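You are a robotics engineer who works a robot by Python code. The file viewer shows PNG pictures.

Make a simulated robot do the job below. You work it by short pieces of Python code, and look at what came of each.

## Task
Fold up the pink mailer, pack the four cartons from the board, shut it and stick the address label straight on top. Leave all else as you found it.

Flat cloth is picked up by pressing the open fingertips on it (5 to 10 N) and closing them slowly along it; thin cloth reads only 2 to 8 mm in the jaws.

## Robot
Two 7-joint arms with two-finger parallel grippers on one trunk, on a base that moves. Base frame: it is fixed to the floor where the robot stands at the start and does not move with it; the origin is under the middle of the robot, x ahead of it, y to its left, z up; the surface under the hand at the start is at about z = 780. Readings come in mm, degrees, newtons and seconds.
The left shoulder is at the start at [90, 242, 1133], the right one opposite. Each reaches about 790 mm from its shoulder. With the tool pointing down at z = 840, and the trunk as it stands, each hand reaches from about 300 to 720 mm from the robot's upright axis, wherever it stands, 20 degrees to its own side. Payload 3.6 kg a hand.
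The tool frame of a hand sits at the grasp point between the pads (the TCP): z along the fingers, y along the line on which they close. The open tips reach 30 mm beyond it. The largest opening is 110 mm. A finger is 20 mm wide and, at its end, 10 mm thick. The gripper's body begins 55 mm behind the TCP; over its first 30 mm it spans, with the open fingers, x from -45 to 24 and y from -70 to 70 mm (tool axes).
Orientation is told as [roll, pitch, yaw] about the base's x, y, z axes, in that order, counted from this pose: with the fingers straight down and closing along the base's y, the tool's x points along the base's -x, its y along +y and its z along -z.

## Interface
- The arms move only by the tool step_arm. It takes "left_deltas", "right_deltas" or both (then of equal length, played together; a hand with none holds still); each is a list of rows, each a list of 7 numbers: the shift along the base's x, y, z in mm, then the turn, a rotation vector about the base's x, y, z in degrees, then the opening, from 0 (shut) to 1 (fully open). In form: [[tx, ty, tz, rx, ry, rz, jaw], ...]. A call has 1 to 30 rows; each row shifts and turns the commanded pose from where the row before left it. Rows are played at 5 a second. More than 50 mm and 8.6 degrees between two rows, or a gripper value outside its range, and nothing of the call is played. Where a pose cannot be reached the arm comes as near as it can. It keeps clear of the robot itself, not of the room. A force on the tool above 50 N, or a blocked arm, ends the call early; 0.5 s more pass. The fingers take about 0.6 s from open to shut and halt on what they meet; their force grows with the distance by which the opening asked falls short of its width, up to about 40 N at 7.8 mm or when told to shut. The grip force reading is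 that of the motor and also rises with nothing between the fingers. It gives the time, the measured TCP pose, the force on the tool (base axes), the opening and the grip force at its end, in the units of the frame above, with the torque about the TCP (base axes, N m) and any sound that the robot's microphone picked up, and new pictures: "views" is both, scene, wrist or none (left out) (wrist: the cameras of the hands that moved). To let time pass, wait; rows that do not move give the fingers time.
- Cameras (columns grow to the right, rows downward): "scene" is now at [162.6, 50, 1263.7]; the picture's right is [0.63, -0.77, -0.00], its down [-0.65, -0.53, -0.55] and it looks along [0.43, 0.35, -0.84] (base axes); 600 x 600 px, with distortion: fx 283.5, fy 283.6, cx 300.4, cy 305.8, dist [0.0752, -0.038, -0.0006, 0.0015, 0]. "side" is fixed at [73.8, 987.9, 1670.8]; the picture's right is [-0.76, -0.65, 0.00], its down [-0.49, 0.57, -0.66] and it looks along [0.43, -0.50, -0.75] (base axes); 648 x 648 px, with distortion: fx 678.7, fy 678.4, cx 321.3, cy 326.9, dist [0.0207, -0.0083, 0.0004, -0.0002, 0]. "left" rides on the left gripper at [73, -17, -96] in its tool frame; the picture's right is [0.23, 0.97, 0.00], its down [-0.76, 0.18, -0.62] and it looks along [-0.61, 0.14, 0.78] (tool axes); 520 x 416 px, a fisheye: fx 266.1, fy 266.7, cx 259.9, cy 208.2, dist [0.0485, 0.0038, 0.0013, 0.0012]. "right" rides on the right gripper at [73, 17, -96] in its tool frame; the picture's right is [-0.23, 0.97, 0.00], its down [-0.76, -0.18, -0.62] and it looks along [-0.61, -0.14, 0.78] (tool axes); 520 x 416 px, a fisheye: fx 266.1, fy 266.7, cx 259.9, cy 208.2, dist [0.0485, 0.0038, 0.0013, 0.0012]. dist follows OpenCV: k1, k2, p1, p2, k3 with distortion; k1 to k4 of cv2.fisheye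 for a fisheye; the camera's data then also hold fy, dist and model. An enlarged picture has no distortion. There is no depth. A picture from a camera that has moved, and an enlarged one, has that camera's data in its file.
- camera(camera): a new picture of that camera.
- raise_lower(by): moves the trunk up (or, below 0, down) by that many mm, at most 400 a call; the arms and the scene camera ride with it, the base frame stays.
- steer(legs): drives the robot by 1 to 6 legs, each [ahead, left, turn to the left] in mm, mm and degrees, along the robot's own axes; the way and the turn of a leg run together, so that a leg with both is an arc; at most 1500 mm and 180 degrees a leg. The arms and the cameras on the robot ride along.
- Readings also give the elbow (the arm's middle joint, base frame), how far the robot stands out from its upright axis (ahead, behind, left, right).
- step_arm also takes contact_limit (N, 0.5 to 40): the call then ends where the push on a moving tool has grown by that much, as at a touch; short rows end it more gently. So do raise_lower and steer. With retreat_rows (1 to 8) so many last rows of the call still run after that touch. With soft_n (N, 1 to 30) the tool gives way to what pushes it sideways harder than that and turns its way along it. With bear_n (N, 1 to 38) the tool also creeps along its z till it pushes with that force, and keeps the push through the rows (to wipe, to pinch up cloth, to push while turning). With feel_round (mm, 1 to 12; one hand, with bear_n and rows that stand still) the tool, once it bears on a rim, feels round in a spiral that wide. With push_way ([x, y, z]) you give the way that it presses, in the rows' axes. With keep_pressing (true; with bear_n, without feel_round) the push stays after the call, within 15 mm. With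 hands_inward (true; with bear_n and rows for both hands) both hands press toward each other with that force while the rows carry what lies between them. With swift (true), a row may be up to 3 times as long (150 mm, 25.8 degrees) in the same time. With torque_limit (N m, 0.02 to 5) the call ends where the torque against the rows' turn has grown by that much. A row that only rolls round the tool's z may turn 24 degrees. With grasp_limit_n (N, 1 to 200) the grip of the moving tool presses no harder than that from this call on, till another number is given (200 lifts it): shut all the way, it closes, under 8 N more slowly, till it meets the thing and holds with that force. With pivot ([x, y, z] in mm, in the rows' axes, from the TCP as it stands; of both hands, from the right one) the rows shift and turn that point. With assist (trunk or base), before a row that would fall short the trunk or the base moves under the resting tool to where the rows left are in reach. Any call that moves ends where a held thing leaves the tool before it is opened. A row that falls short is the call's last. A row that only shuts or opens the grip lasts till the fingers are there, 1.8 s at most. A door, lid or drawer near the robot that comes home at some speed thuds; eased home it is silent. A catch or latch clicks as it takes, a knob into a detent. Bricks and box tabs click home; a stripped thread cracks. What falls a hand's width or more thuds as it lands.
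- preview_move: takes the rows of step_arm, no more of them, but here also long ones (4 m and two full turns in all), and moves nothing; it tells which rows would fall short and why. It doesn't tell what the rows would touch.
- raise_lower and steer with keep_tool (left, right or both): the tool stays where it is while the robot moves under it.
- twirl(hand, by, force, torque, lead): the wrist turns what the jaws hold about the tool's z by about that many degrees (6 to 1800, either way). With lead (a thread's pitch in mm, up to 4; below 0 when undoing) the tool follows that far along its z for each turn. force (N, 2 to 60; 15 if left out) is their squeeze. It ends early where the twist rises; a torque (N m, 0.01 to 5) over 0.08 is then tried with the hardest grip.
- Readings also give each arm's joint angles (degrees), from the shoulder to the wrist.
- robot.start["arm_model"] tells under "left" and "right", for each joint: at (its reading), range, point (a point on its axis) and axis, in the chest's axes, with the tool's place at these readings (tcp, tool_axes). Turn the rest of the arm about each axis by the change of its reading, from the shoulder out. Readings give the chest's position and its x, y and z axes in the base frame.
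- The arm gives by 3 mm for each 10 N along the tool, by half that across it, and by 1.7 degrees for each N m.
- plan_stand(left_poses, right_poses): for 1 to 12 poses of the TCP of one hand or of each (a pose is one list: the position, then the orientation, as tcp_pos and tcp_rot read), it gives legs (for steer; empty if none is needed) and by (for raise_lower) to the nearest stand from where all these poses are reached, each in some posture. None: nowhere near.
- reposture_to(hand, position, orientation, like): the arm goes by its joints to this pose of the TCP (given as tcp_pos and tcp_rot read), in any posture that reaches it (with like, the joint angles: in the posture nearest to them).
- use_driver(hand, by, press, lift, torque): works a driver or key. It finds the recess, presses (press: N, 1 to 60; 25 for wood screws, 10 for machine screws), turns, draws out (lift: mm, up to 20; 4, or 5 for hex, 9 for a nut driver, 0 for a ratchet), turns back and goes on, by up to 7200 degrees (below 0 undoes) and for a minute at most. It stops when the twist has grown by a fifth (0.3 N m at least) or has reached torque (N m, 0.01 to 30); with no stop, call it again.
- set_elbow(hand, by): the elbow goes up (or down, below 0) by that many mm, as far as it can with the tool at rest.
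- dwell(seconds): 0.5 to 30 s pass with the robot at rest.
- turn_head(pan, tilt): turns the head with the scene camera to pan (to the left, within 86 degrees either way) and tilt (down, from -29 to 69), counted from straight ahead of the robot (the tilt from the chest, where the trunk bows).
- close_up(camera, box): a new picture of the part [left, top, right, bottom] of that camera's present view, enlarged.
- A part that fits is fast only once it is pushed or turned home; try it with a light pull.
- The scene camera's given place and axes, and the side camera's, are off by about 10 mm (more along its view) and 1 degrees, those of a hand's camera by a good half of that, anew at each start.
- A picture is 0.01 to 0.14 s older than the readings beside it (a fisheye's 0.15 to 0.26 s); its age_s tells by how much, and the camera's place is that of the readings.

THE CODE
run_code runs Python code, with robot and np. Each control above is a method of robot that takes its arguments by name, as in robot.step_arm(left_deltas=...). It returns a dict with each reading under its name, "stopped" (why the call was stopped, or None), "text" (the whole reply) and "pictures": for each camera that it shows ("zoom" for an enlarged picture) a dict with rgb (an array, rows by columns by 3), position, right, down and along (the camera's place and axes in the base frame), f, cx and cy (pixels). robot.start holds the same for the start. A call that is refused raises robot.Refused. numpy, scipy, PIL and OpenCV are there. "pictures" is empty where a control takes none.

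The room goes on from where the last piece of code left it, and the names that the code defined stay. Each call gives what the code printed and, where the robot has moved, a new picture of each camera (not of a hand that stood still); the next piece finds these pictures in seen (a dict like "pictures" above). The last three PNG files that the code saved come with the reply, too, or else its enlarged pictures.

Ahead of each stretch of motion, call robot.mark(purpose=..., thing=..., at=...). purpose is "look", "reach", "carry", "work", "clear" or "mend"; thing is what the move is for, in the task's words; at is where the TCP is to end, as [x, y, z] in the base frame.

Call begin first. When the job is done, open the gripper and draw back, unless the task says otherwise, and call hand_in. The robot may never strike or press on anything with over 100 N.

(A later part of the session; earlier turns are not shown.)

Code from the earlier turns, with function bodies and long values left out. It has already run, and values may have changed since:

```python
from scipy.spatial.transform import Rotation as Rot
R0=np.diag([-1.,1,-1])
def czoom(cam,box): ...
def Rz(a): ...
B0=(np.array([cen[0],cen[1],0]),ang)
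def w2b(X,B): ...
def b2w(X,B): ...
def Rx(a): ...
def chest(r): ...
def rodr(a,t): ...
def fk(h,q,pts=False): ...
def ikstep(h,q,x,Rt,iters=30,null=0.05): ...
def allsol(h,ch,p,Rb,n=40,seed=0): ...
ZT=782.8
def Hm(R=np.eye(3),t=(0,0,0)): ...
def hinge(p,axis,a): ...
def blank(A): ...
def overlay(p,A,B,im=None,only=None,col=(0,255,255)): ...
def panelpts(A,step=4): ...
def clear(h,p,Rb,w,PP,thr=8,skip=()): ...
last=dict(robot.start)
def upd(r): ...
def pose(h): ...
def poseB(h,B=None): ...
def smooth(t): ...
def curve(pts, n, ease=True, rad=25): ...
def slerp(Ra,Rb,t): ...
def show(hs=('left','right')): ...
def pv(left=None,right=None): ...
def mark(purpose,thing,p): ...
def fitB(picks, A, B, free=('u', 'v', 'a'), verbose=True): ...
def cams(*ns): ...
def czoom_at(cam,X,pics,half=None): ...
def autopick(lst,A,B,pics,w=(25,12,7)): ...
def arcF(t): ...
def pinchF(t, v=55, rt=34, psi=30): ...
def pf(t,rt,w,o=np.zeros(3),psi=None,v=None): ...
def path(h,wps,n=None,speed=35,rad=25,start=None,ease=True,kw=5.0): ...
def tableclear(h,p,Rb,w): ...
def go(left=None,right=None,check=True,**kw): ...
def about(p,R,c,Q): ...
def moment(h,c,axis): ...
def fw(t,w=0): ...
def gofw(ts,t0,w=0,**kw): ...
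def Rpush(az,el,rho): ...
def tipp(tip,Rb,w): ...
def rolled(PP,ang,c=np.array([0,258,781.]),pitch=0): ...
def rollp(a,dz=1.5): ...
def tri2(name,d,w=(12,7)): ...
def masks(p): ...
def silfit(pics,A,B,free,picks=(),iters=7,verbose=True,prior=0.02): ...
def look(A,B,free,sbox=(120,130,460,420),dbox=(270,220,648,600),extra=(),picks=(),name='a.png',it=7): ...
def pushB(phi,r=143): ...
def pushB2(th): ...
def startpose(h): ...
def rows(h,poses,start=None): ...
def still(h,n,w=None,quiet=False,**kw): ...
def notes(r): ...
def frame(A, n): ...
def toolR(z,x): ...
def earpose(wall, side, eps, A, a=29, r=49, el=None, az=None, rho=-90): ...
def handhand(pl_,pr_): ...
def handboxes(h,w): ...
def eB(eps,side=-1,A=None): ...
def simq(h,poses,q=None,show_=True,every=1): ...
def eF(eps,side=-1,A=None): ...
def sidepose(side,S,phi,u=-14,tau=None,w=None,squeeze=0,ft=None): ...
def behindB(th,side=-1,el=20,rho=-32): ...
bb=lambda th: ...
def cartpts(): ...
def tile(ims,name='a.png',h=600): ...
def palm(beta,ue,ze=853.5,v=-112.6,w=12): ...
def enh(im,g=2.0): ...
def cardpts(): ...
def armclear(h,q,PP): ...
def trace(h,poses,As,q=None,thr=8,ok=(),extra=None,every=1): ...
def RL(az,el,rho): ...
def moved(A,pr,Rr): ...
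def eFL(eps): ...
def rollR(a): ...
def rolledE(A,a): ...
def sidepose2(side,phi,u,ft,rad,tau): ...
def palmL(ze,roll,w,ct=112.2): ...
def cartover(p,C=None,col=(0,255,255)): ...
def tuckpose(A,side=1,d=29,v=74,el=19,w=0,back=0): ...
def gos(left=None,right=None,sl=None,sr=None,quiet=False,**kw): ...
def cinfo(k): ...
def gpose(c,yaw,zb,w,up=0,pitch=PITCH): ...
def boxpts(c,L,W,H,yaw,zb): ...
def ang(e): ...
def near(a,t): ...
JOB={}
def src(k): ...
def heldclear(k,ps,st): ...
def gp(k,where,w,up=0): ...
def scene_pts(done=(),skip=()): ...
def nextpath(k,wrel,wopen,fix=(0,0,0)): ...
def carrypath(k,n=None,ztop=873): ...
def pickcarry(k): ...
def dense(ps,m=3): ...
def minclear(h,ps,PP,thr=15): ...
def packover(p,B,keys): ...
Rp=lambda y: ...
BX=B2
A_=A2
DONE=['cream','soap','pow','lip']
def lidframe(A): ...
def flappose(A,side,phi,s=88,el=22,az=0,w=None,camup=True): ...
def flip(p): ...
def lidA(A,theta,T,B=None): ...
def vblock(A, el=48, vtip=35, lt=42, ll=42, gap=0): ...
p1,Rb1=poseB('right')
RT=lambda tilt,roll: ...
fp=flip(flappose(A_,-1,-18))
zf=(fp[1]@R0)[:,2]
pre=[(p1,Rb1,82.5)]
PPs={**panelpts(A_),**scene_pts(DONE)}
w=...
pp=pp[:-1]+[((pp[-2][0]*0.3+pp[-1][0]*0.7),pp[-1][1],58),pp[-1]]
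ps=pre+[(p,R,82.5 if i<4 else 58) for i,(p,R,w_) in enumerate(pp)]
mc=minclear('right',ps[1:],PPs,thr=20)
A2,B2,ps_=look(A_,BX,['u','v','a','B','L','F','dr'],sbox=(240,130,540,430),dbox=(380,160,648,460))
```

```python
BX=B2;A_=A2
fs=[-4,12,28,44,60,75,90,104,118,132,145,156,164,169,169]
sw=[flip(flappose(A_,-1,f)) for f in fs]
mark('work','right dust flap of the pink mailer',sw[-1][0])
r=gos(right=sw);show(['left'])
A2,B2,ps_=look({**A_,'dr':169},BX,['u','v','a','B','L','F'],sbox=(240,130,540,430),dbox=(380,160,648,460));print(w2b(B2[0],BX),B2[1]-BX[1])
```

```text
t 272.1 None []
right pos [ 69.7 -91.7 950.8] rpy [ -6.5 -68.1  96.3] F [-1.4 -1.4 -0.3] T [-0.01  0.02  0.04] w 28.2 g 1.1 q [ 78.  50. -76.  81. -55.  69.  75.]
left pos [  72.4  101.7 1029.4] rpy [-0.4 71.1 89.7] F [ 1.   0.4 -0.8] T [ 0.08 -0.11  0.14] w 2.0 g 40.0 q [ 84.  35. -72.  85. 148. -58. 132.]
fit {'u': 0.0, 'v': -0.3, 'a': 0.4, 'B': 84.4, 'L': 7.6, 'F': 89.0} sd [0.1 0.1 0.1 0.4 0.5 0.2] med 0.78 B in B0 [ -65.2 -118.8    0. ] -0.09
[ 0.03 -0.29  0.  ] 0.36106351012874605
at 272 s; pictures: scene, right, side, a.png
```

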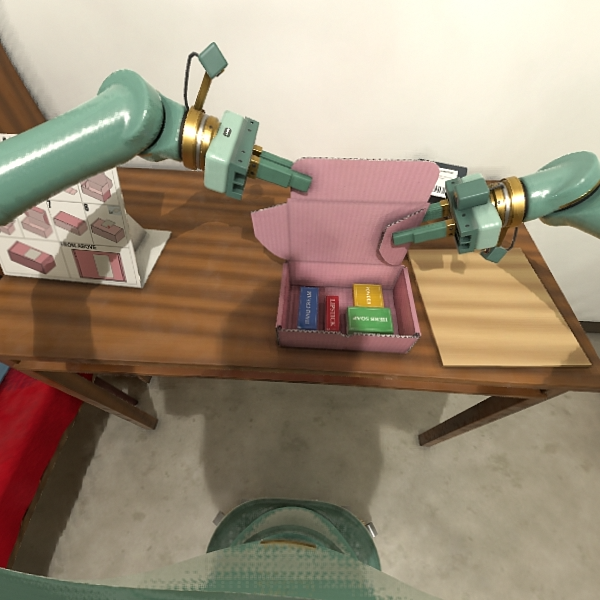

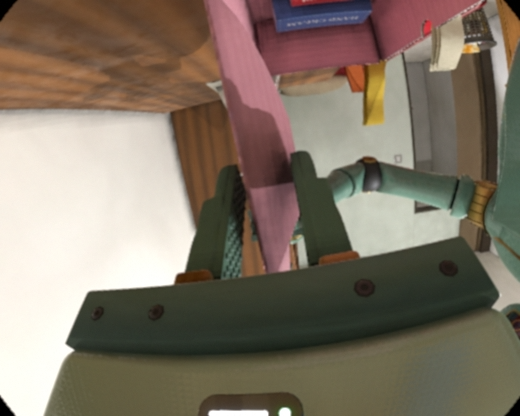

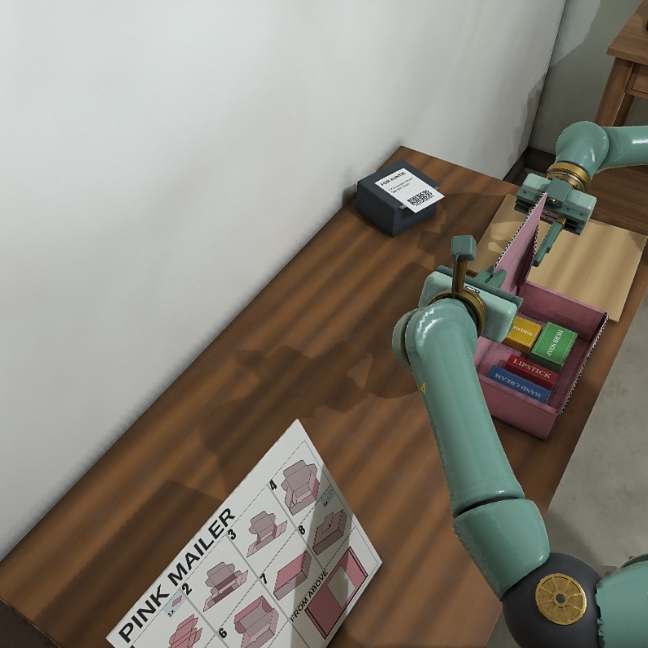

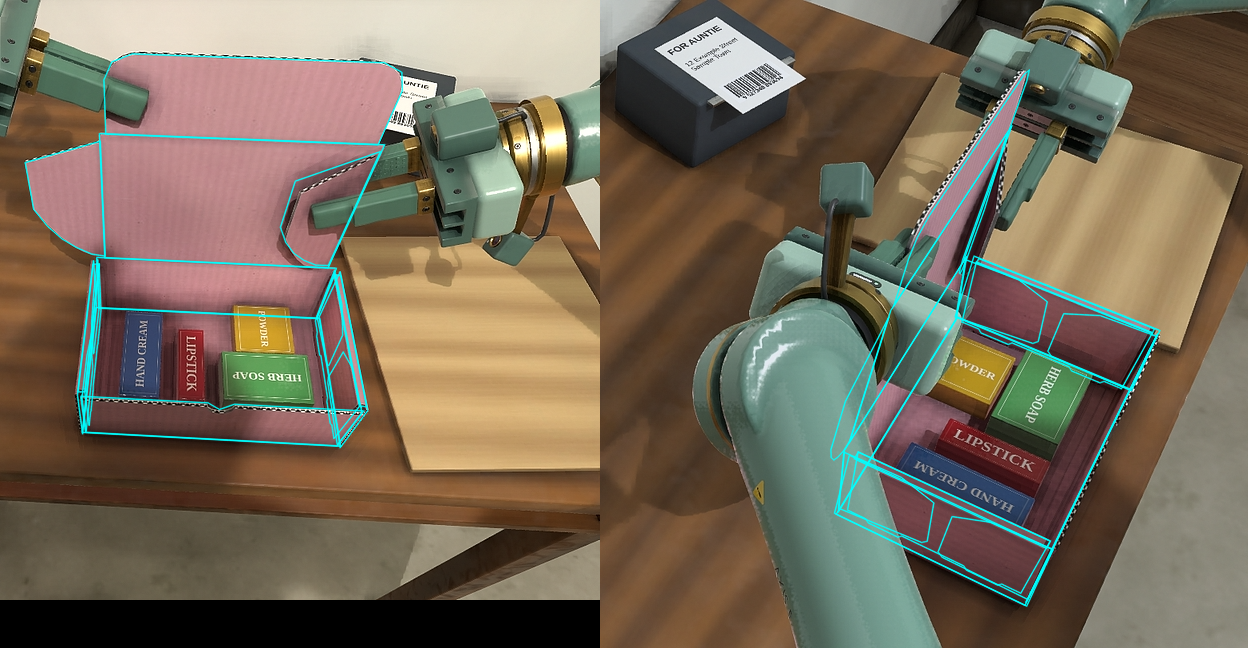

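```python
r=still('right',2,grasp_limit_n=200)
p1_=czoom('scene',(350,170,470,290));p3=czoom('right',(170,90,350,270));tile([p1_['rgb'],p3['rgb']])
```

```text
t 273.4 None []
right pos [ 70.1 -91.8 951. ] rpy [ -6.1 -68.   95.8] F [-0.3 -0.5 -0.3] T [-0.01 -0.03  0.05] w 12.3 g 1.7 q [ 79.  50. -76.  81. -55.  69.  75.]
at 273 s; pictures: scene, right, side, a.png
```

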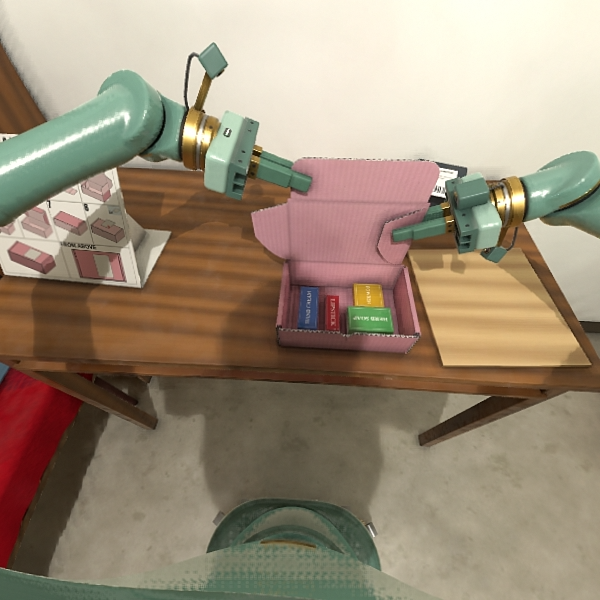

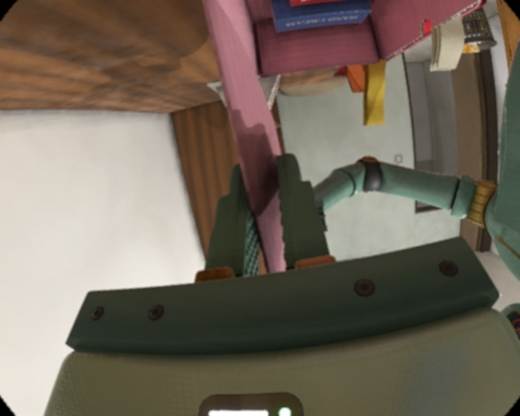

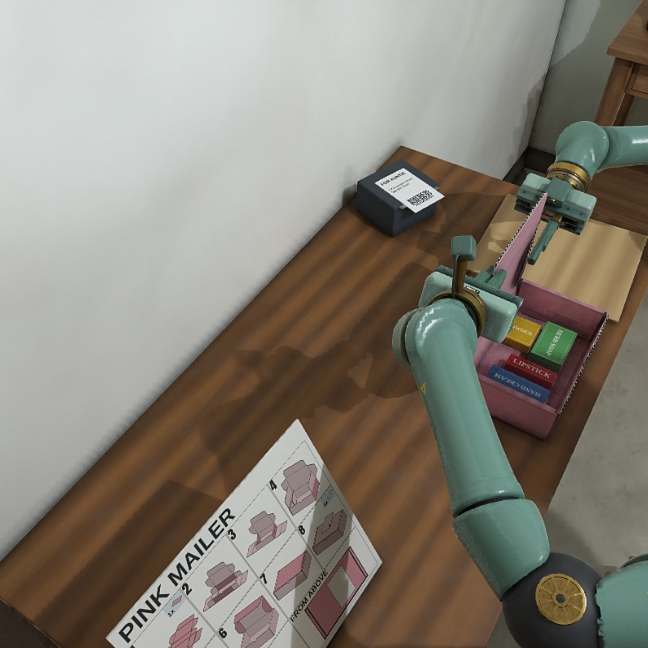

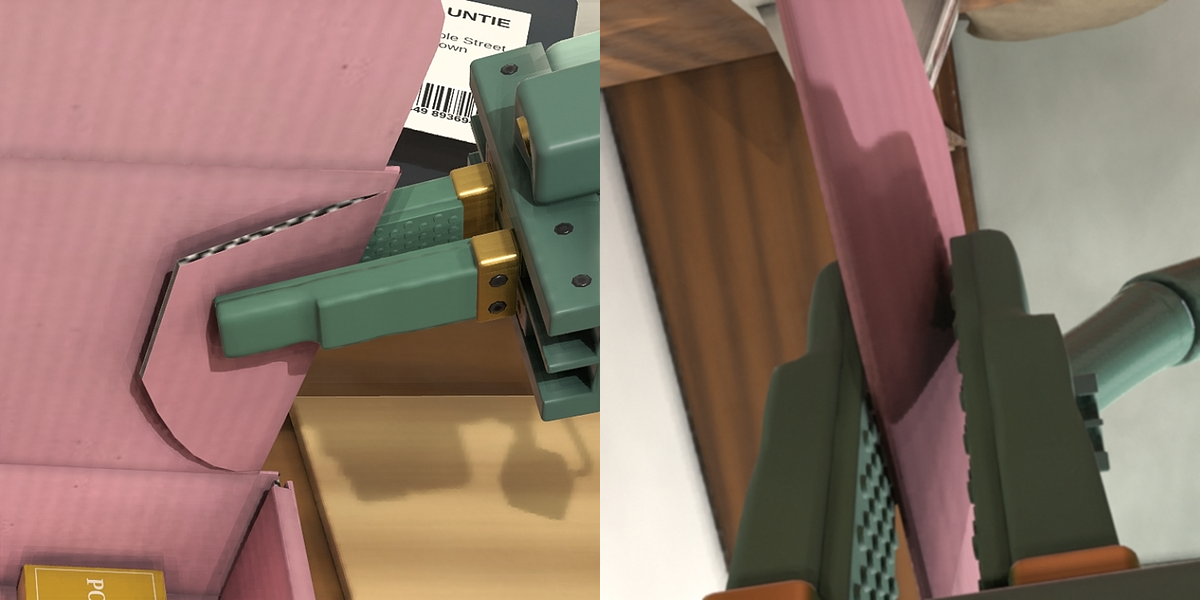

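```python
BX=B2;A_=dict(A2);pL,RL0=poseB('left')
tp=tuckpose(A_);print(tp[0].round(1),pL.round(1),Rot.from_matrix(RL0@tp[1].T).as_rotvec(degrees=True).round(1))
A_['T']=float(-Rot.from_matrix(RL0@tp[1].T).as_rotvec(degrees=True)[1]);print(A_['T'],tuckpose(A_)[0].round(1))
p0,Rb0=poseB('right');z=(Rb0@R0)[:,2]
tR=lambda A,**k:flip(tuckpose(A,-1,**k))
pp=path('right',[(p0-74*z+[-3,0,0],Rb0,30),tR(A_,back=56,w=30),tR(A_,w=30)],speed=26,rad=[24,24],start=(p0,Rb0,30))
pp=[(p,R,30) for p,R,w_ in pp]
print(minclear('right',pp[2:],panelpts({**A_,'dr':84}),thr=12))
mark('reach','tuck flap of the pink mailer',pp[-1][0])
r=gos(right=pp);show(['left'])
A2,B2,ps_=look({**A_,'dr':86},BX,['u','v','a','B','L','F','dr','T'],sbox=(240,130,540,430),dbox=(380,160,648,460));print(w2b(B2[0],BX),B2[1]-BX[1])
```

```text
[  72.9  102.4 1028.6] [  72.8  101.2 1029.2] [-0.2  1.9 -0.3]
-1.9464466365221338 [  74.2  102.4 1028.6]
{}
t 275.3 None []
right pos [  75.3 -102.6 1025.3] rpy [ -1.  -70.9  90.8] F [-0.1  0.3  1.1] T [ 0.04 -0.02  0.04] w 30.0 g 0.0 q [ 87.  52. -76.  81. -52.  75.  80.]
left pos [  72.8  101.1 1029.1] rpy [ 0.  71.2 89.6] F [ 0.6  0.1 -3.1] T [ 0.01 -0.07  0.04] w 2.0 g 40.2 q [ 84.  35. -72.  86. 149. -58. 132.]
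fit {'u': 1.8, 'v': -0.3, 'a': -0.0, 'B': 82.1, 'L': 12.0, 'F': 89.0, 'dr': 87.0, 'T': -3.0} sd [0.1 0.1 0.1 0.4 0.7 0.2 0.4 0.5] med 0.6 B in B0 [ -63.4 -119.     0. ] -0.13
[ 1.82 -0.25  0.  ] -0.03178008208490901
at 275 s; pictures: scene, right, side, a.png
```

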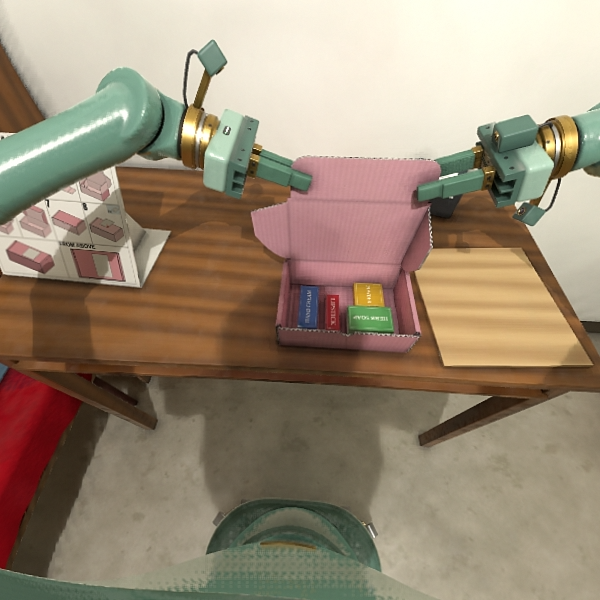

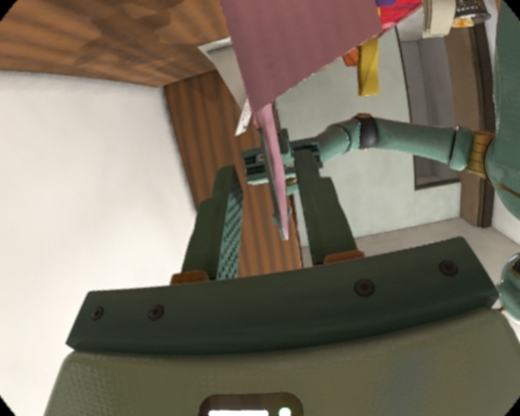

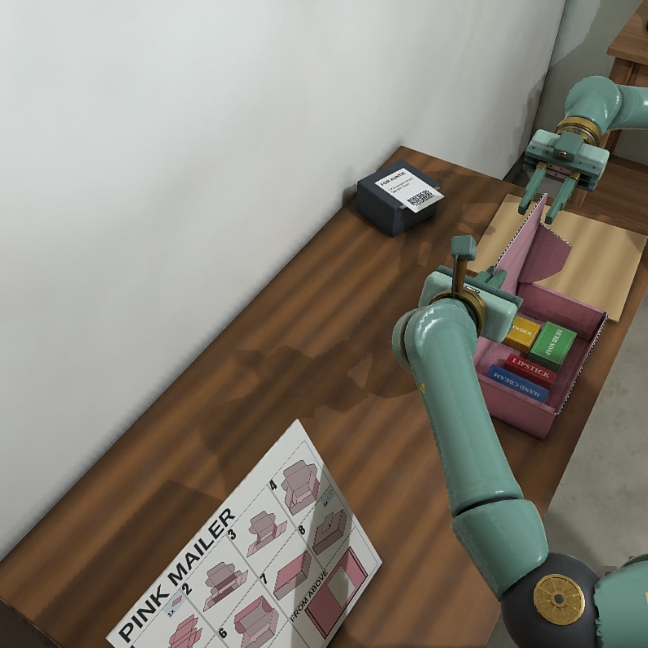

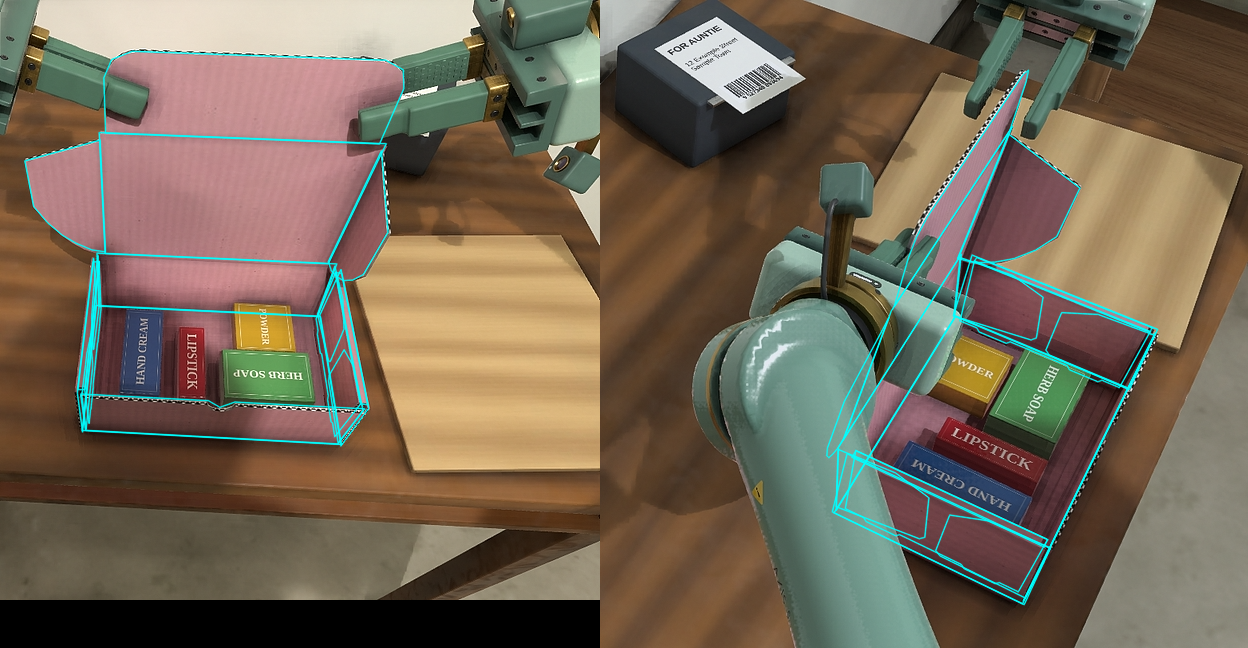

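```python
BX=B2;A_=dict(A2);p0,Rb0=poseB('right');pL,RL0=poseB('left')
pt=np.array([pL[0]+0.3,p0[1],p0[2]+6.0])
mark('reach','tuck flap of the pink mailer',pt)
r=gos(right=[(pt,Rb0,30),(pt,Rb0,0)],grasp_limit_n=200);show(['left'])
fs=[-4,12,28,44,60,75,90,104,118,132,145,156,164,169,169,169]
azf=lambda f:np.interp(f,[0,90],[10,0]);wf=lambda f:float(np.interp(f,[28,75],[0,58])) if f<80 else None
sw=[flappose(A_,1,f,az=azf(f),w=wf(f)) for f in fs]
pL,RL0=poseB('left');zl=(RL0@R0)[:,2];f0=flappose(A_,1,-24,az=10,w=0)
pre=[(pL,RL0,18)]
pp=path('left',[(pL-56*zl,RL0,18),(f0[0]+[6,0,52],f0[1],0),f0],speed=28,rad=[22,24],start=pre[-1],ease=False)
pp=[(p,R,18 if i<3 else 0) for i,(p,R,w_) in enumerate(pp)]
ps=pre+pp+sw;print(len(ps),[round(p[2]) for p in ps])
print(minclear('left',ps[2:len(pp)+1],{**panelpts(A_),'card':cardpts()},thr=15))
q=trace('left',ps,[A_]*(len(pp)+1)+[{**A_,'dl':max(f,2)} for f in fs],thr=6,ok=('dl','L','T'),every=2);pv(left=ps)
```

```text
t 275.9 None []
right pos [  70.1 -101.8 1031.5] rpy [ -0.7 -70.9  90.6] F [-0.6 -0.   0.2] T [-0.05  0.02 -0.04] w 2.0 g 39.9 q [ 87.  52. -76.  82. -52.  75.  81.]
left pos [  71.   101.4 1029.3] rpy [-0.1 71.2 89.6] F [ 0.3 -0.  -0.5] T [-0.   -0.07  0.11] w 2.0 g 39.8 q [ 84.  35. -72.  86. 148. -58. 133.]
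23 [18, 18, 18, 18, 0, 0, 0, 0, 0, 0, 20, 39, 58, 58, 55, 49, 41, 31, 22, 16, 12, 12, 12]
{}
0 [  71.  101. 1029.] [ 83  35 -70  86 147 -59 134] [] {} tb 
2 [  75.  153. 1041.] [ 81  40 -64  85 151 -67 135] [] {} tb 
4 [ 102.  178. 1006.] [ 76  42 -62  86 139 -58 134] [] {} tb 
6 [102. 181. 952.] [ 69  41 -60  84 137 -57 127] [] {} tb 
8 [ 71. 186. 950.] [ 65  45 -58  91 136 -56 129] [] {} tb 
10 [ 57. 175. 949.] [ 64  44 -57  92 136 -59 129] [] {} tb 
12 [ 64. 152. 949.] [ 66  39 -57  88 137 -63 129] [] {} tb 
14 [ 58. 127. 949.] [ 66  36 -58  88 134 -63 131] [] {} tb 
16 [ 61. 108. 949.] [ 67  33 -58  87 132 -62 133] [] {} tb 
18 [ 66.  96. 949.] [ 67  31 -58  85 131 -62 133] [] {} tb 
20 [ 70.  93. 950.] [ 67  29 -58  84 130 -63 133] [] {} tb 
22 [ 70.  93. 950.] [ 67  29 -57  84 130 -63 133] [] {} tb 
preview 23 every row is in reach
at 276 s; pictures: scene, right, side
```

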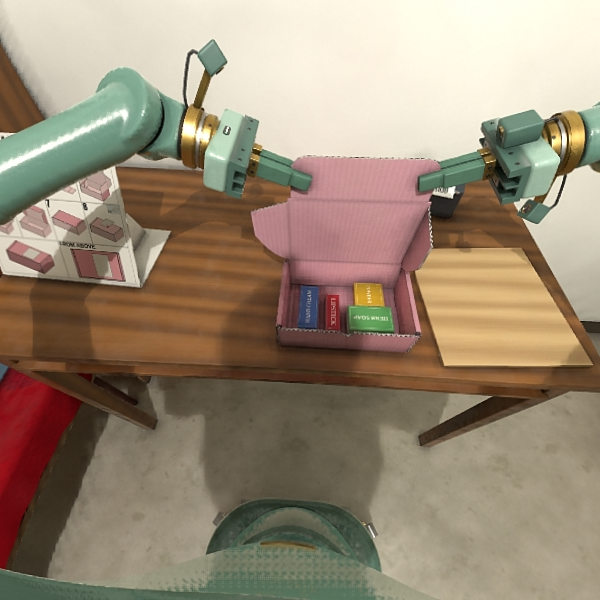

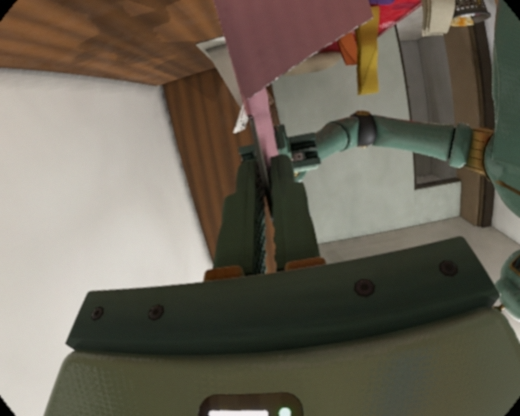

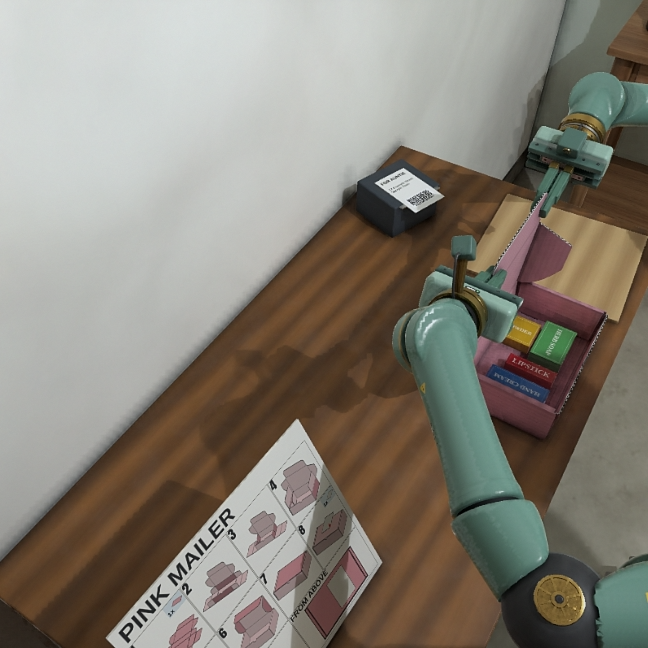

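```python
mark('work','left dust flap of the pink mailer',sw[-1][0])
r=gos(left=ps,grasp_limit_n=200);show(['right'])
A2,B2,ps_=look({**A_,'dl':169},BX,['u','v','a','B','L','F','dr','T'],sbox=(220,130,520,430),dbox=(380,160,648,460));print(w2b(B2[0],BX),B2[1]-BX[1])
```

```text
t 280.9 None []
left pos [ 70.9  93.  948.6] rpy [-10.2  67.4  80.3] F [-1.5  1.8 -0.9] T [ 0.03 -0.03 -0.06] w 12.4 g 1.1 q [ 74.  32. -68.  83. 138. -57. 127.]
right pos [  70.3 -102.1 1031.5] rpy [ -1.3 -70.8  91. ] F [ 1.  -0.6 -0.4] T [-0.1  -0.07 -0.09] w 2.0 g 40.2 q [ 87.  52. -76.  82. -52.  75.  81.]
fit {'u': 0.4, 'v': -0.9, 'a': 0.0, 'B': 82.1, 'L': 11.7, 'F': 88.9, 'dr': 87.3, 'T': -2.4} sd [0.1 0.2 0.1 0.6 0.9 0.2 0.4 0.7] med 0.71 B in B0 [ -63.  -119.9    0. ] -0.11
[ 0.42 -0.88  0.  ] 0.018044512832583237
at 281 s; pictures: scene, left, side, a.png
```

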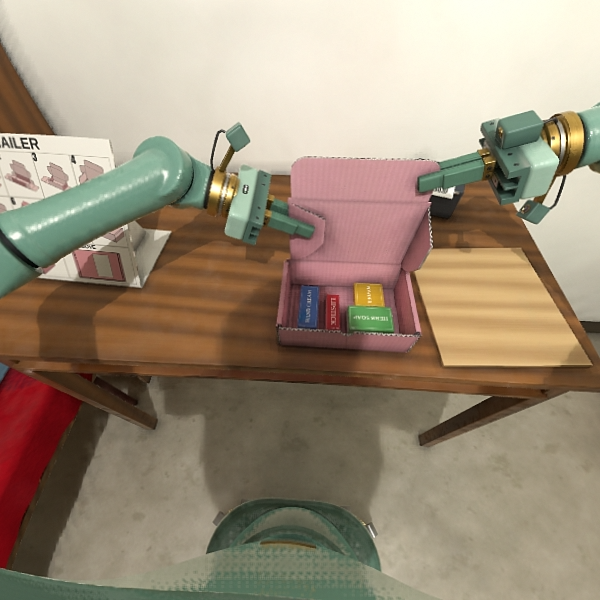

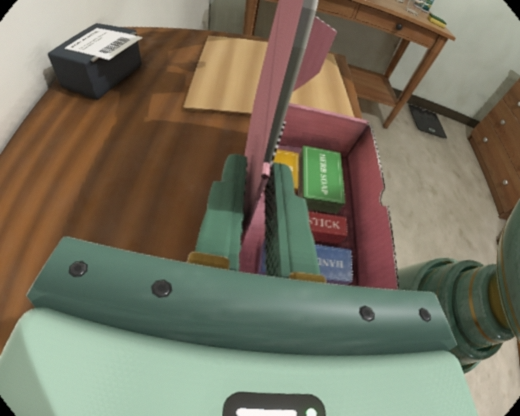

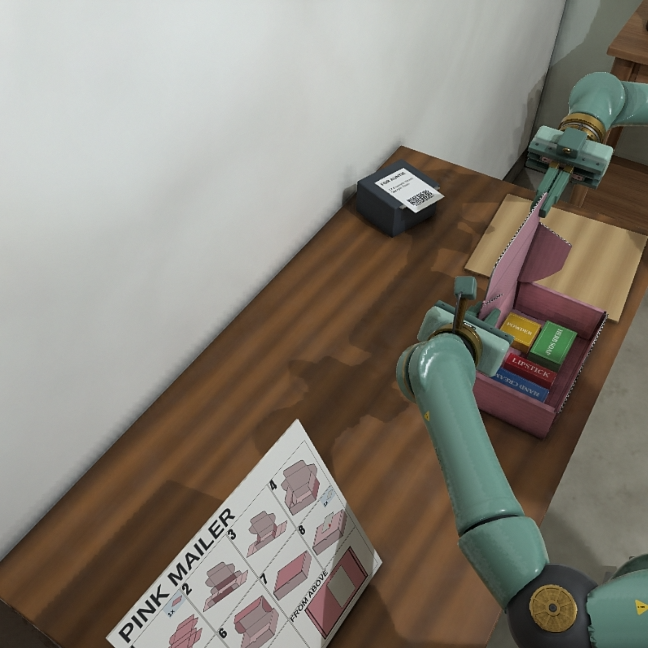

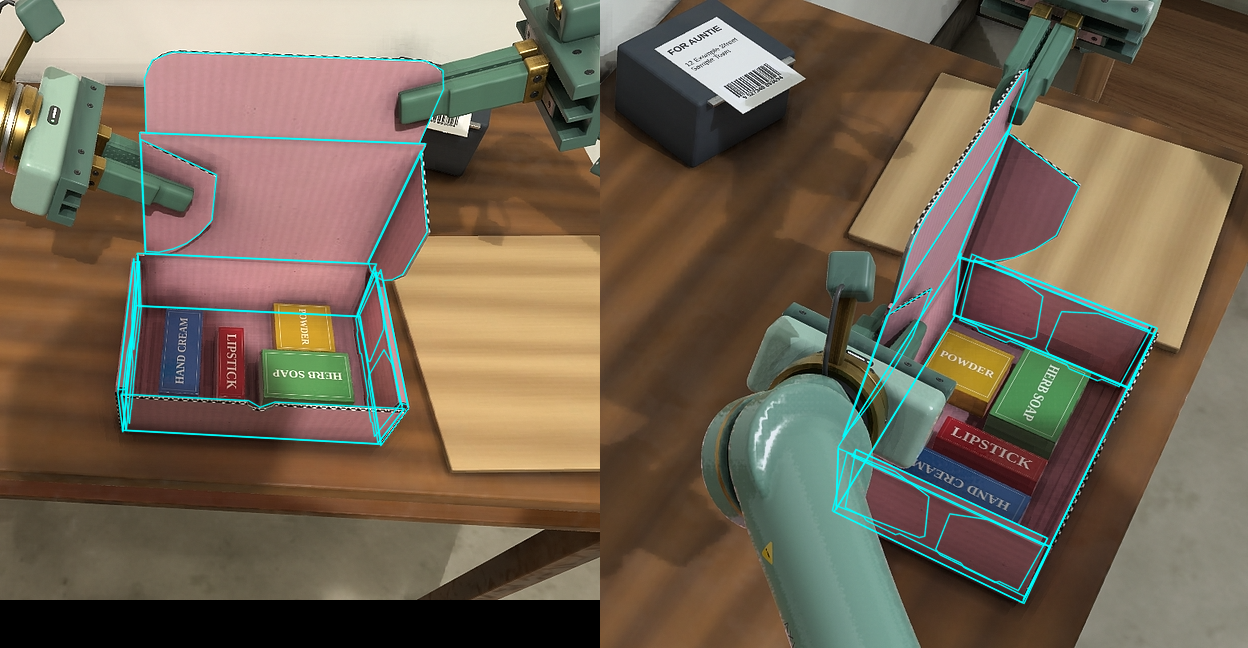

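```python
BX=B2;A_=dict(A2);A_.update(dl=87,T=-2.6)
pR0,RR0=poseB('right');fT0,RT0=frame(A_,'T');oT0=fT0([279.5,0,ZT])
relp=RT0.T@(pR0-oT0);relR=RT0.T@RR0;print(relp.round(1))
def holdR(A,w=0):
    fT,RT_=frame(A,'T');return (fT([279.5,0,ZT])+RT_@relp,RT_@relR,w)
def LA(th):
    return lidA(A_,th,float(np.interp(-th,[-86.2,-74,-63,-56,-48,-40],[-2.6,3,10,32,60,85])),float(np.interp(-th,[-86.2,-74,-66],[82.1,89,91.3])))
def vb(A,el=80,vtip=10,lt=42,ll=42,gap=0,dw=0):
    p=flip(vblock(A,el=el,vtip=vtip,lt=lt,ll=ll,gap=gap));return (p[0],p[1],p[2]+dw)
ths1=[86.2,86.2,86.2,85,82.5,79.5,76,72.5,69,66];ths2=[63,60.5,58,56,54,52,50,48,46,44,42,40.6,40]
R1=[holdR(LA(t)) for t in ths1];R2=[holdR(LA(t)) for t in ths2]
pL,RL0=poseB('left');zl=(RL0@R0)[:,2];AV0=LA(40);vpre=vb(AV0,gap=62,dw=16)
pre=[(pL,RL0,28)]
pp=path('left',[(pL-76*zl+[-3,0,0],RL0,28),(np.array([10,215,1000]),RL(8,40,-35),50),(np.array([-35,150,1030]),RL(6,62,35),70),vpre],speed=40,rad=[22,50,60],kw=4.6,start=pre[-1],ease=False)
PLs=pre+[(p,R,28 if i<5 else float(vpre[2])) for i,(p,R,w_) in enumerate(pp)];print(len(PLs),vpre[2])
allth=ths1+ths2+[40]*10;allR=R1+R2+[R2[-1]]*10
q=trace('left',PLs,[LA(t) for t in allth],thr=14,every=2)
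print(min(handhand(a,(b[0],b[1],2)) for a,b in zip(PLs[8:],allR[8:])))
AV=[lidA(A_,th,T,91.3) for th,T in ((40,85),(33,104),(24,107),(16,102))]
trace('left',[vb(A) for A in AV],AV,thr=8,ok=('T','L'),q=q)
q=trace('right',[(p,R,2.3) for p,R,w_ in R1+R2],[LA(t) for t in ths1+ths2],thr=6,ok=('T',),every=2)
pv(left=PLs,right=R1+R2)
```

```text
[  42.3 -101.3    0.7]
26 80.49853908098989
0 [ 71.  94. 949.] [ 73  31 -67  83 137 -58 127] [('L', 'tip-', 10.1), ('L', 'fin-', 10.2), ('dl', 'fin+', -7.3), ('dl', 'fin-', 9.9)] {} tb 
2 [ 62. 163. 977.] [ 72  41 -62  88 143 -65 129] [] {} tb 
4 [ 48. 181. 985.] [ 72  44 -59  93 138 -70 123] [] {} tb 
6 [ 29. 196. 992.] [ 73  48 -57 100 132 -73 118] [] {} tb 
8 [  12.  201. 1000.] [ 73  50 -56 108 125 -74 112] [] {} tb 
10 [   1.  197. 1007.] [ 75  49 -56 109 126 -82 103] [] {} tb 
12 [  -9.  187. 1013.] [ 78  46 -57 110 126 -89  96] [] {} tb 
14 [ -20.  171. 1020.] [ 82  42 -58 111 126 -95  89] [] {} tb 
16 [ -28.  151. 1024.] [  85   38  -60  113  124 -100   83] [] {} tb 
18 [ -34.  129. 1025.] [  88   33  -62  112  124 -105   75] [] {} tb 
20 [ -36.  102. 1022.] [  90   26  -65  108  125 -110   64] [] {} tb 
22 [ -37.   67. 1016.] [  92   18  -68  103  125 -115   54] [] {} tb 
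24 [ -38.   33. 1010.] [  94   10  -71   97  125 -118   42] [] {} tb 
(90.8, 'tip-', 'tip-')
0 [-36.  15. 945.] [  87    6  -75   94  113 -116   32] [] {} tb 
1 [-46.  15. 927.] [  85    8  -80  107   94 -114   39] [] {} tb 
2 [-56.  15. 907.] [  82    8  -86  113   80 -115   45] [] {} tb 
3 [-63.  15. 890.] [  80    8  -91  115   72 -116   49] [('F', 'tip-', -2.2)] {} tb 
0 [  70. -101. 1032.] [ 87  52 -76  82 -52  74  81] [] {} tb 
2 [  70. -101. 1032.] [ 87  52 -76  82 -52  74  81] [] {} tb 
4 [  55. -101. 1031.] [ 85  55 -74  89 -52  69  79] [] {} tb 
6 [  28. -101. 1026.] [ 81  61 -72  99 -51  61  75] [] {} tb 
8 [   1. -101. 1018.] [ 75  66 -69 108 -49  52  67] [] {} tb 
10 [ -19. -101. 1008.] [ 69  70 -67 114 -46  44  57] [] {} tb 
12 [ -40. -101.  991.] [ 54  73 -59 120 -36  35  28] [] {} tb 
14 [ -52. -101.  974.] [ 38  72 -48 121 -27  32  -1] [] {} tb 
16 [ -61. -101.  954.] [ 24  67 -37 119 -25  36 -29] [] {} tb 
18 [ -65. -101.  936.] [ 16  60 -31 114 -28  45 -51] [] {} tb 
20 [ -66. -101.  918.] [ 14  53 -28 107 -34  55 -71] [] {} tb 
22 [ -65. -101.  910.] [ 15  50 -27 104 -37  61 -80] [('dr', 'fin+', 3.8)] {} tb 
preview 26 every row is in reach
at 281 s; pictures: scene, side
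```

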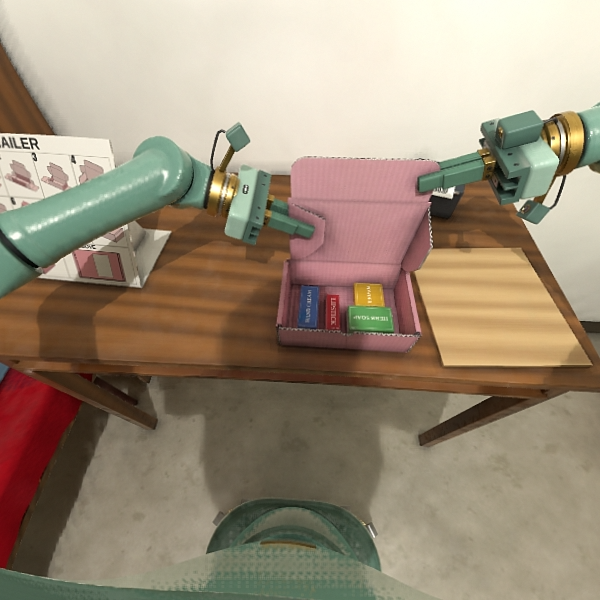

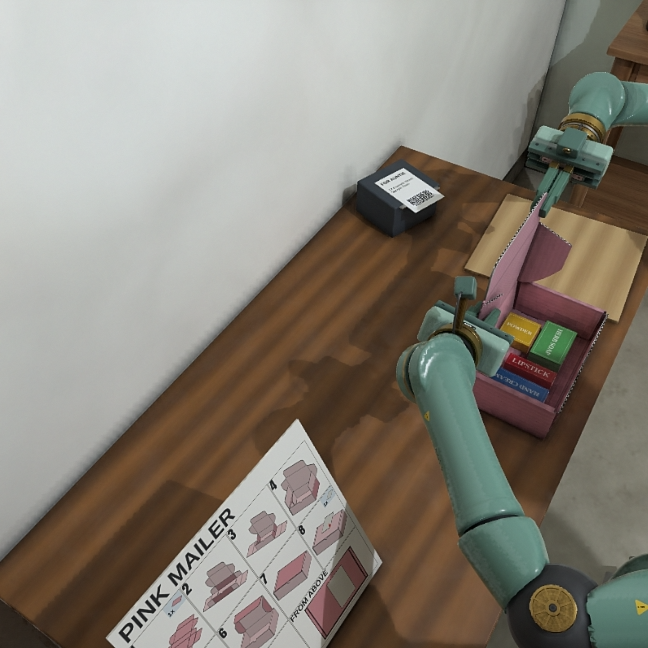

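```python
def tablepts():
    u,v=np.meshgrid(np.arange(-176,100,6.),np.arange(-560,300,6.));P_=np.stack([u.ravel(),v.ravel(),np.where((v.ravel()<-272)&(u.ravel()>-160),786.5,780)],1);return w2b(b2w(P_,B0),BX)
TP={'table':tablepts()}
cp,cR=chest(last);cp=w2b(cp,BX);cR=Rz(BX[1]).T@cR
for qq in (q,):
    x,Rt,P_,Ax=fk('right',qq,True);print((P_@cR.T+cp).round(0),(Ax@cR.T).round(2)[4:6],armclear('right',qq,TP),tableclear('right',*R2[-1]))
```

```text
[[-407.  -98. 1136.]
 [-407. -166. 1136.]
 [-403. -237. 1076.]
 [-368. -395.  926.]
 [-281. -372.  893.]
 [-109. -281.  866.]
 [ -97. -229.  879.]] [[ 0.87  0.47 -0.14]
 [ 0.59  0.19  0.78]] {'table': 13} (np.float64(13.5), 'wrist')
at 281 s; pictures: none, as the robot has not moved
```

```python
def LA(th):
    return lidA(A_,th,float(np.interp(-th,[-86.2,-74,-63,-56,-49,-43],[-2.6,3,10,32,60,85])),float(np.interp(-th,[-86.2,-74,-66],[82.1,89,91.3])))
R1=[holdR(LA(t)) for t in ths1]
mark('work','lid of the pink mailer',R1[-1][0])
r=gos(left=PLs[:10],right=R1)
A2,B2,ps_=look(LA(66),BX,['u','v','a','B','L','F','dr','dl','T'],sbox=(220,150,520,450),dbox=(380,180,648,480));print(w2b(B2[0],BX),B2[1]-BX[1])
```

```text
t 283.4 None []
left pos [   5.3  199.3 1004.5] rpy [-44.7  21.5  26.8] F [ 1.1 -0.6 -0.2] T [ 0.    0.02 -0.04] w 80.8 g 0.0 q [ 80.  52. -63. 109. 126. -72. 105.]
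right pos [  -9.  -100.2 1016.6] rpy [-61.4 -54.3 145.9] F [ 0.4 -0.4  0. ] T [-0.08  0.07 -0.05] w 2.0 g 40.1 q [ 73.  69. -68. 111. -48.  48.  63.]
fit {'u': -2.1, 'v': 1.0, 'a': -0.3, 'B': 84.8, 'L': 31.1, 'F': 87.0, 'dr': 87.6, 'dl': 85.9, 'T': 5.5} sd [0.2 0.1 0.1 0.2 0.3 0.2 0.4 0.4 0.4] med 0.48 B in B0 [ -65.1 -118.9    0. ] -0.38
[-2.06  1.    0.  ] -0.2694638127508284
at 283 s; pictures: scene, right, left, side, a.png
```

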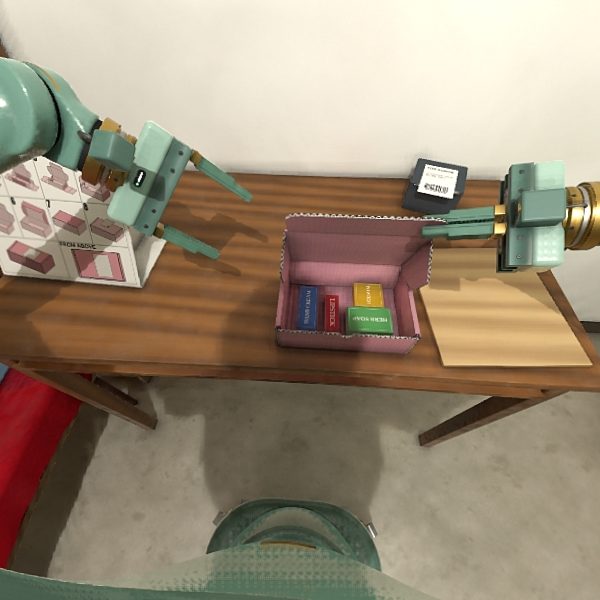

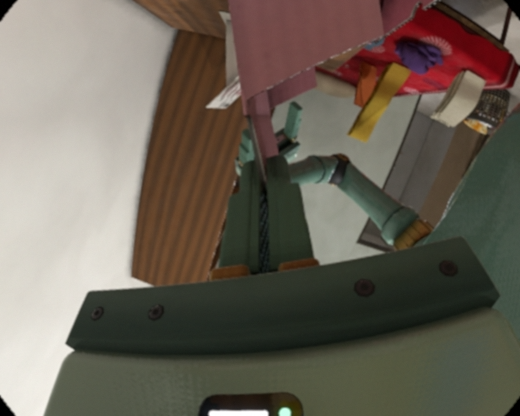

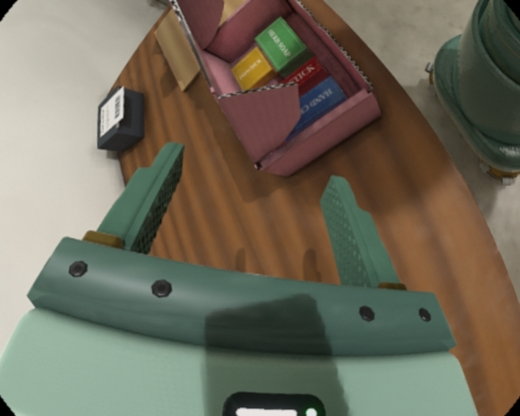

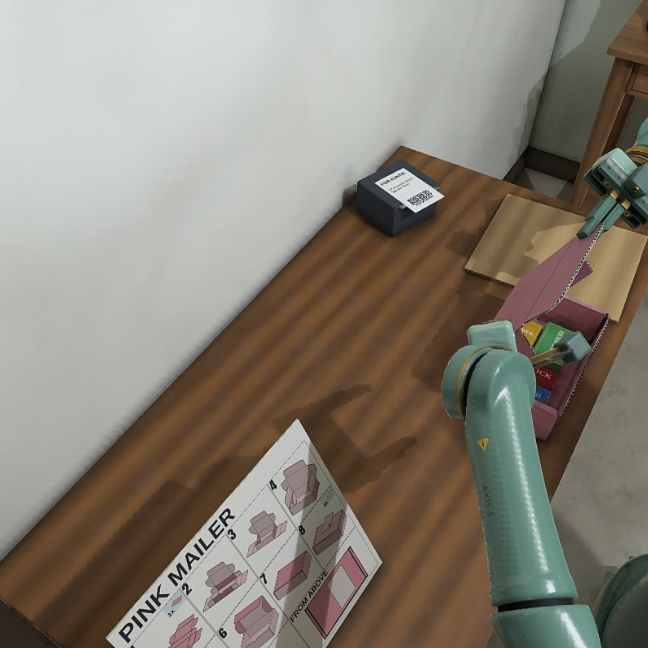

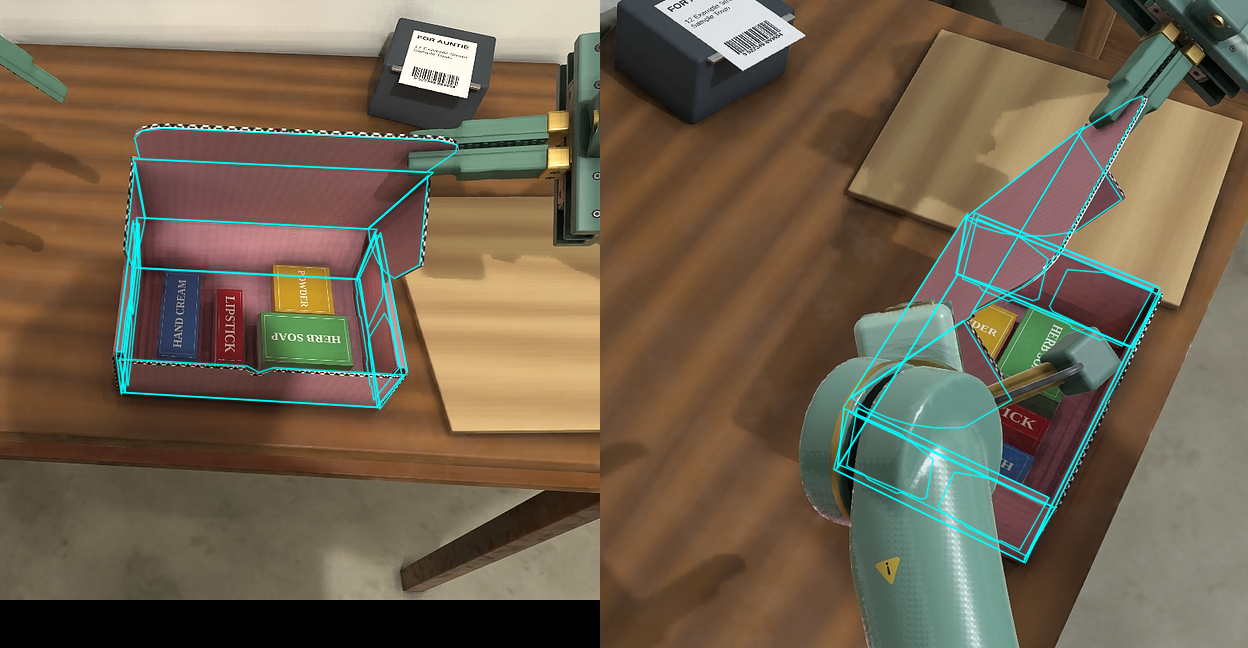

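```python
BX=B2;A_=dict(A2);pR0,RR0=poseB('right')
from scipy.optimize import least_squares
def resid(x):
    p,R,_=holdR(lidA(A_,x[0],x[1],85));return np.r_[(p-pR0)[[0,2]],3*Rot.from_matrix(R@RR0.T).as_rotvec(degrees=True)[1]]
s_=least_squares(resid,[64,7]);th0,T0_=s_.x;print(s_.x,s_.fun.round(2));dv=pR0[1]-holdR(lidA(A_,th0,T0_,85))[0][1];print(dv)
relp=relp+[0,dv,0]
def LA(th): return lidA(A_,th,float(np.interp(-th,[-th0,-56,-49,-43],[T0_,31,59,85])),float(np.interp(-th,[-th0,-50],[85,86])))
ths2=[62.8,61,59,57,55.3,53.8,52.3,50.8,49.3,47.8,46.3,44.9,43.7,43]
R2=[holdR(LA(t)) for t in ths2]
vpre=vb(LA(43),gap=56,dw=16)
pp=path('left',[(np.array([-30,150,1030]),RL(6,62,35),vpre[2]),vpre],speed=40,rad=[60],kw=4.6,ease=False)
PLs=[(p,R,vpre[2]) for p,R,w_ in pp];print(len(PLs))
q=trace('left',PLs,[LA(t) for t in ths2+[43]*8],thr=16,every=2);pv(left=PLs,right=R2)
mark('work','lid of the pink mailer',R2[-1][0])
r=gos(left=PLs,right=R2)
A2,B2,ps_=look(LA(43),BX,['u','v','a','B','L','F','T'],sbox=(220,180,520,480),dbox=(380,200,648,500));print(w2b(B2[0],BX),B2[1]-BX[1])
```

```text
[64.77  6.36] [ 2.08 -4.41  0.16]
0.0059550412646132145
16
0 [   2.  192. 1008.] [ 81  50 -63 109 127 -76 101] [] {} tb 
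2 [  -7.  181. 1014.] [ 83  47 -63 109 127 -83  93] [] {} tb 
4 [ -16.  167. 1020.] [ 86  44 -64 111 126 -90  86] [] {} tb 
6 [ -24.  150. 1025.] [ 89  39 -65 112 125 -95  80] [] {} tb 
8 [ -28.  130. 1026.] [  91   34  -66  111  125 -101   71] [] {} tb 
10 [ -28.  103. 1022.] [  93   27  -68  106  127 -106   60] [] {} tb 
12 [ -26.   68. 1016.] [  94   18  -71   99  127 -111   49] [] {} tb 
14 [ -25.   33. 1009.] [  96   10  -73   92  127 -116   38] [] {} tb 
preview 16 every row is in reach
t 287.1 None []
left pos [ -25.2   14.8 1005.4] rpy [ -0.4  -9.9 -89.9] F [0.1 0.5 0.5] T [0.06 0.   0.  ] w 80.8 g 0.0 q [  95.    5.  -72.   89.  126. -120.   33.]
right pos [ -56.  -102.4  917. ] rpy [-105.9   38.4  155.3] F [-0.1 -0.1 -0.4] T [-0.03  0.17 -0.02] w 2.0 g 40.2 q [ 16.  51. -28. 105. -36.  58. -76.]
fit {'u': 9.0, 'v': 0.7, 'a': -0.1, 'B': 86.8, 'L': 52.6, 'F': 82.3, 'T': 67.1} sd [0.2 0.1 0.1 0.2 0.2 0.6 3.1] med 0.53 B in B0 [ -56.1 -118.3    0. ] -0.45
[8.98 0.7  0.  ] -0.0691423524976944
at 287 s; pictures: scene, right, left, side, a.png
```

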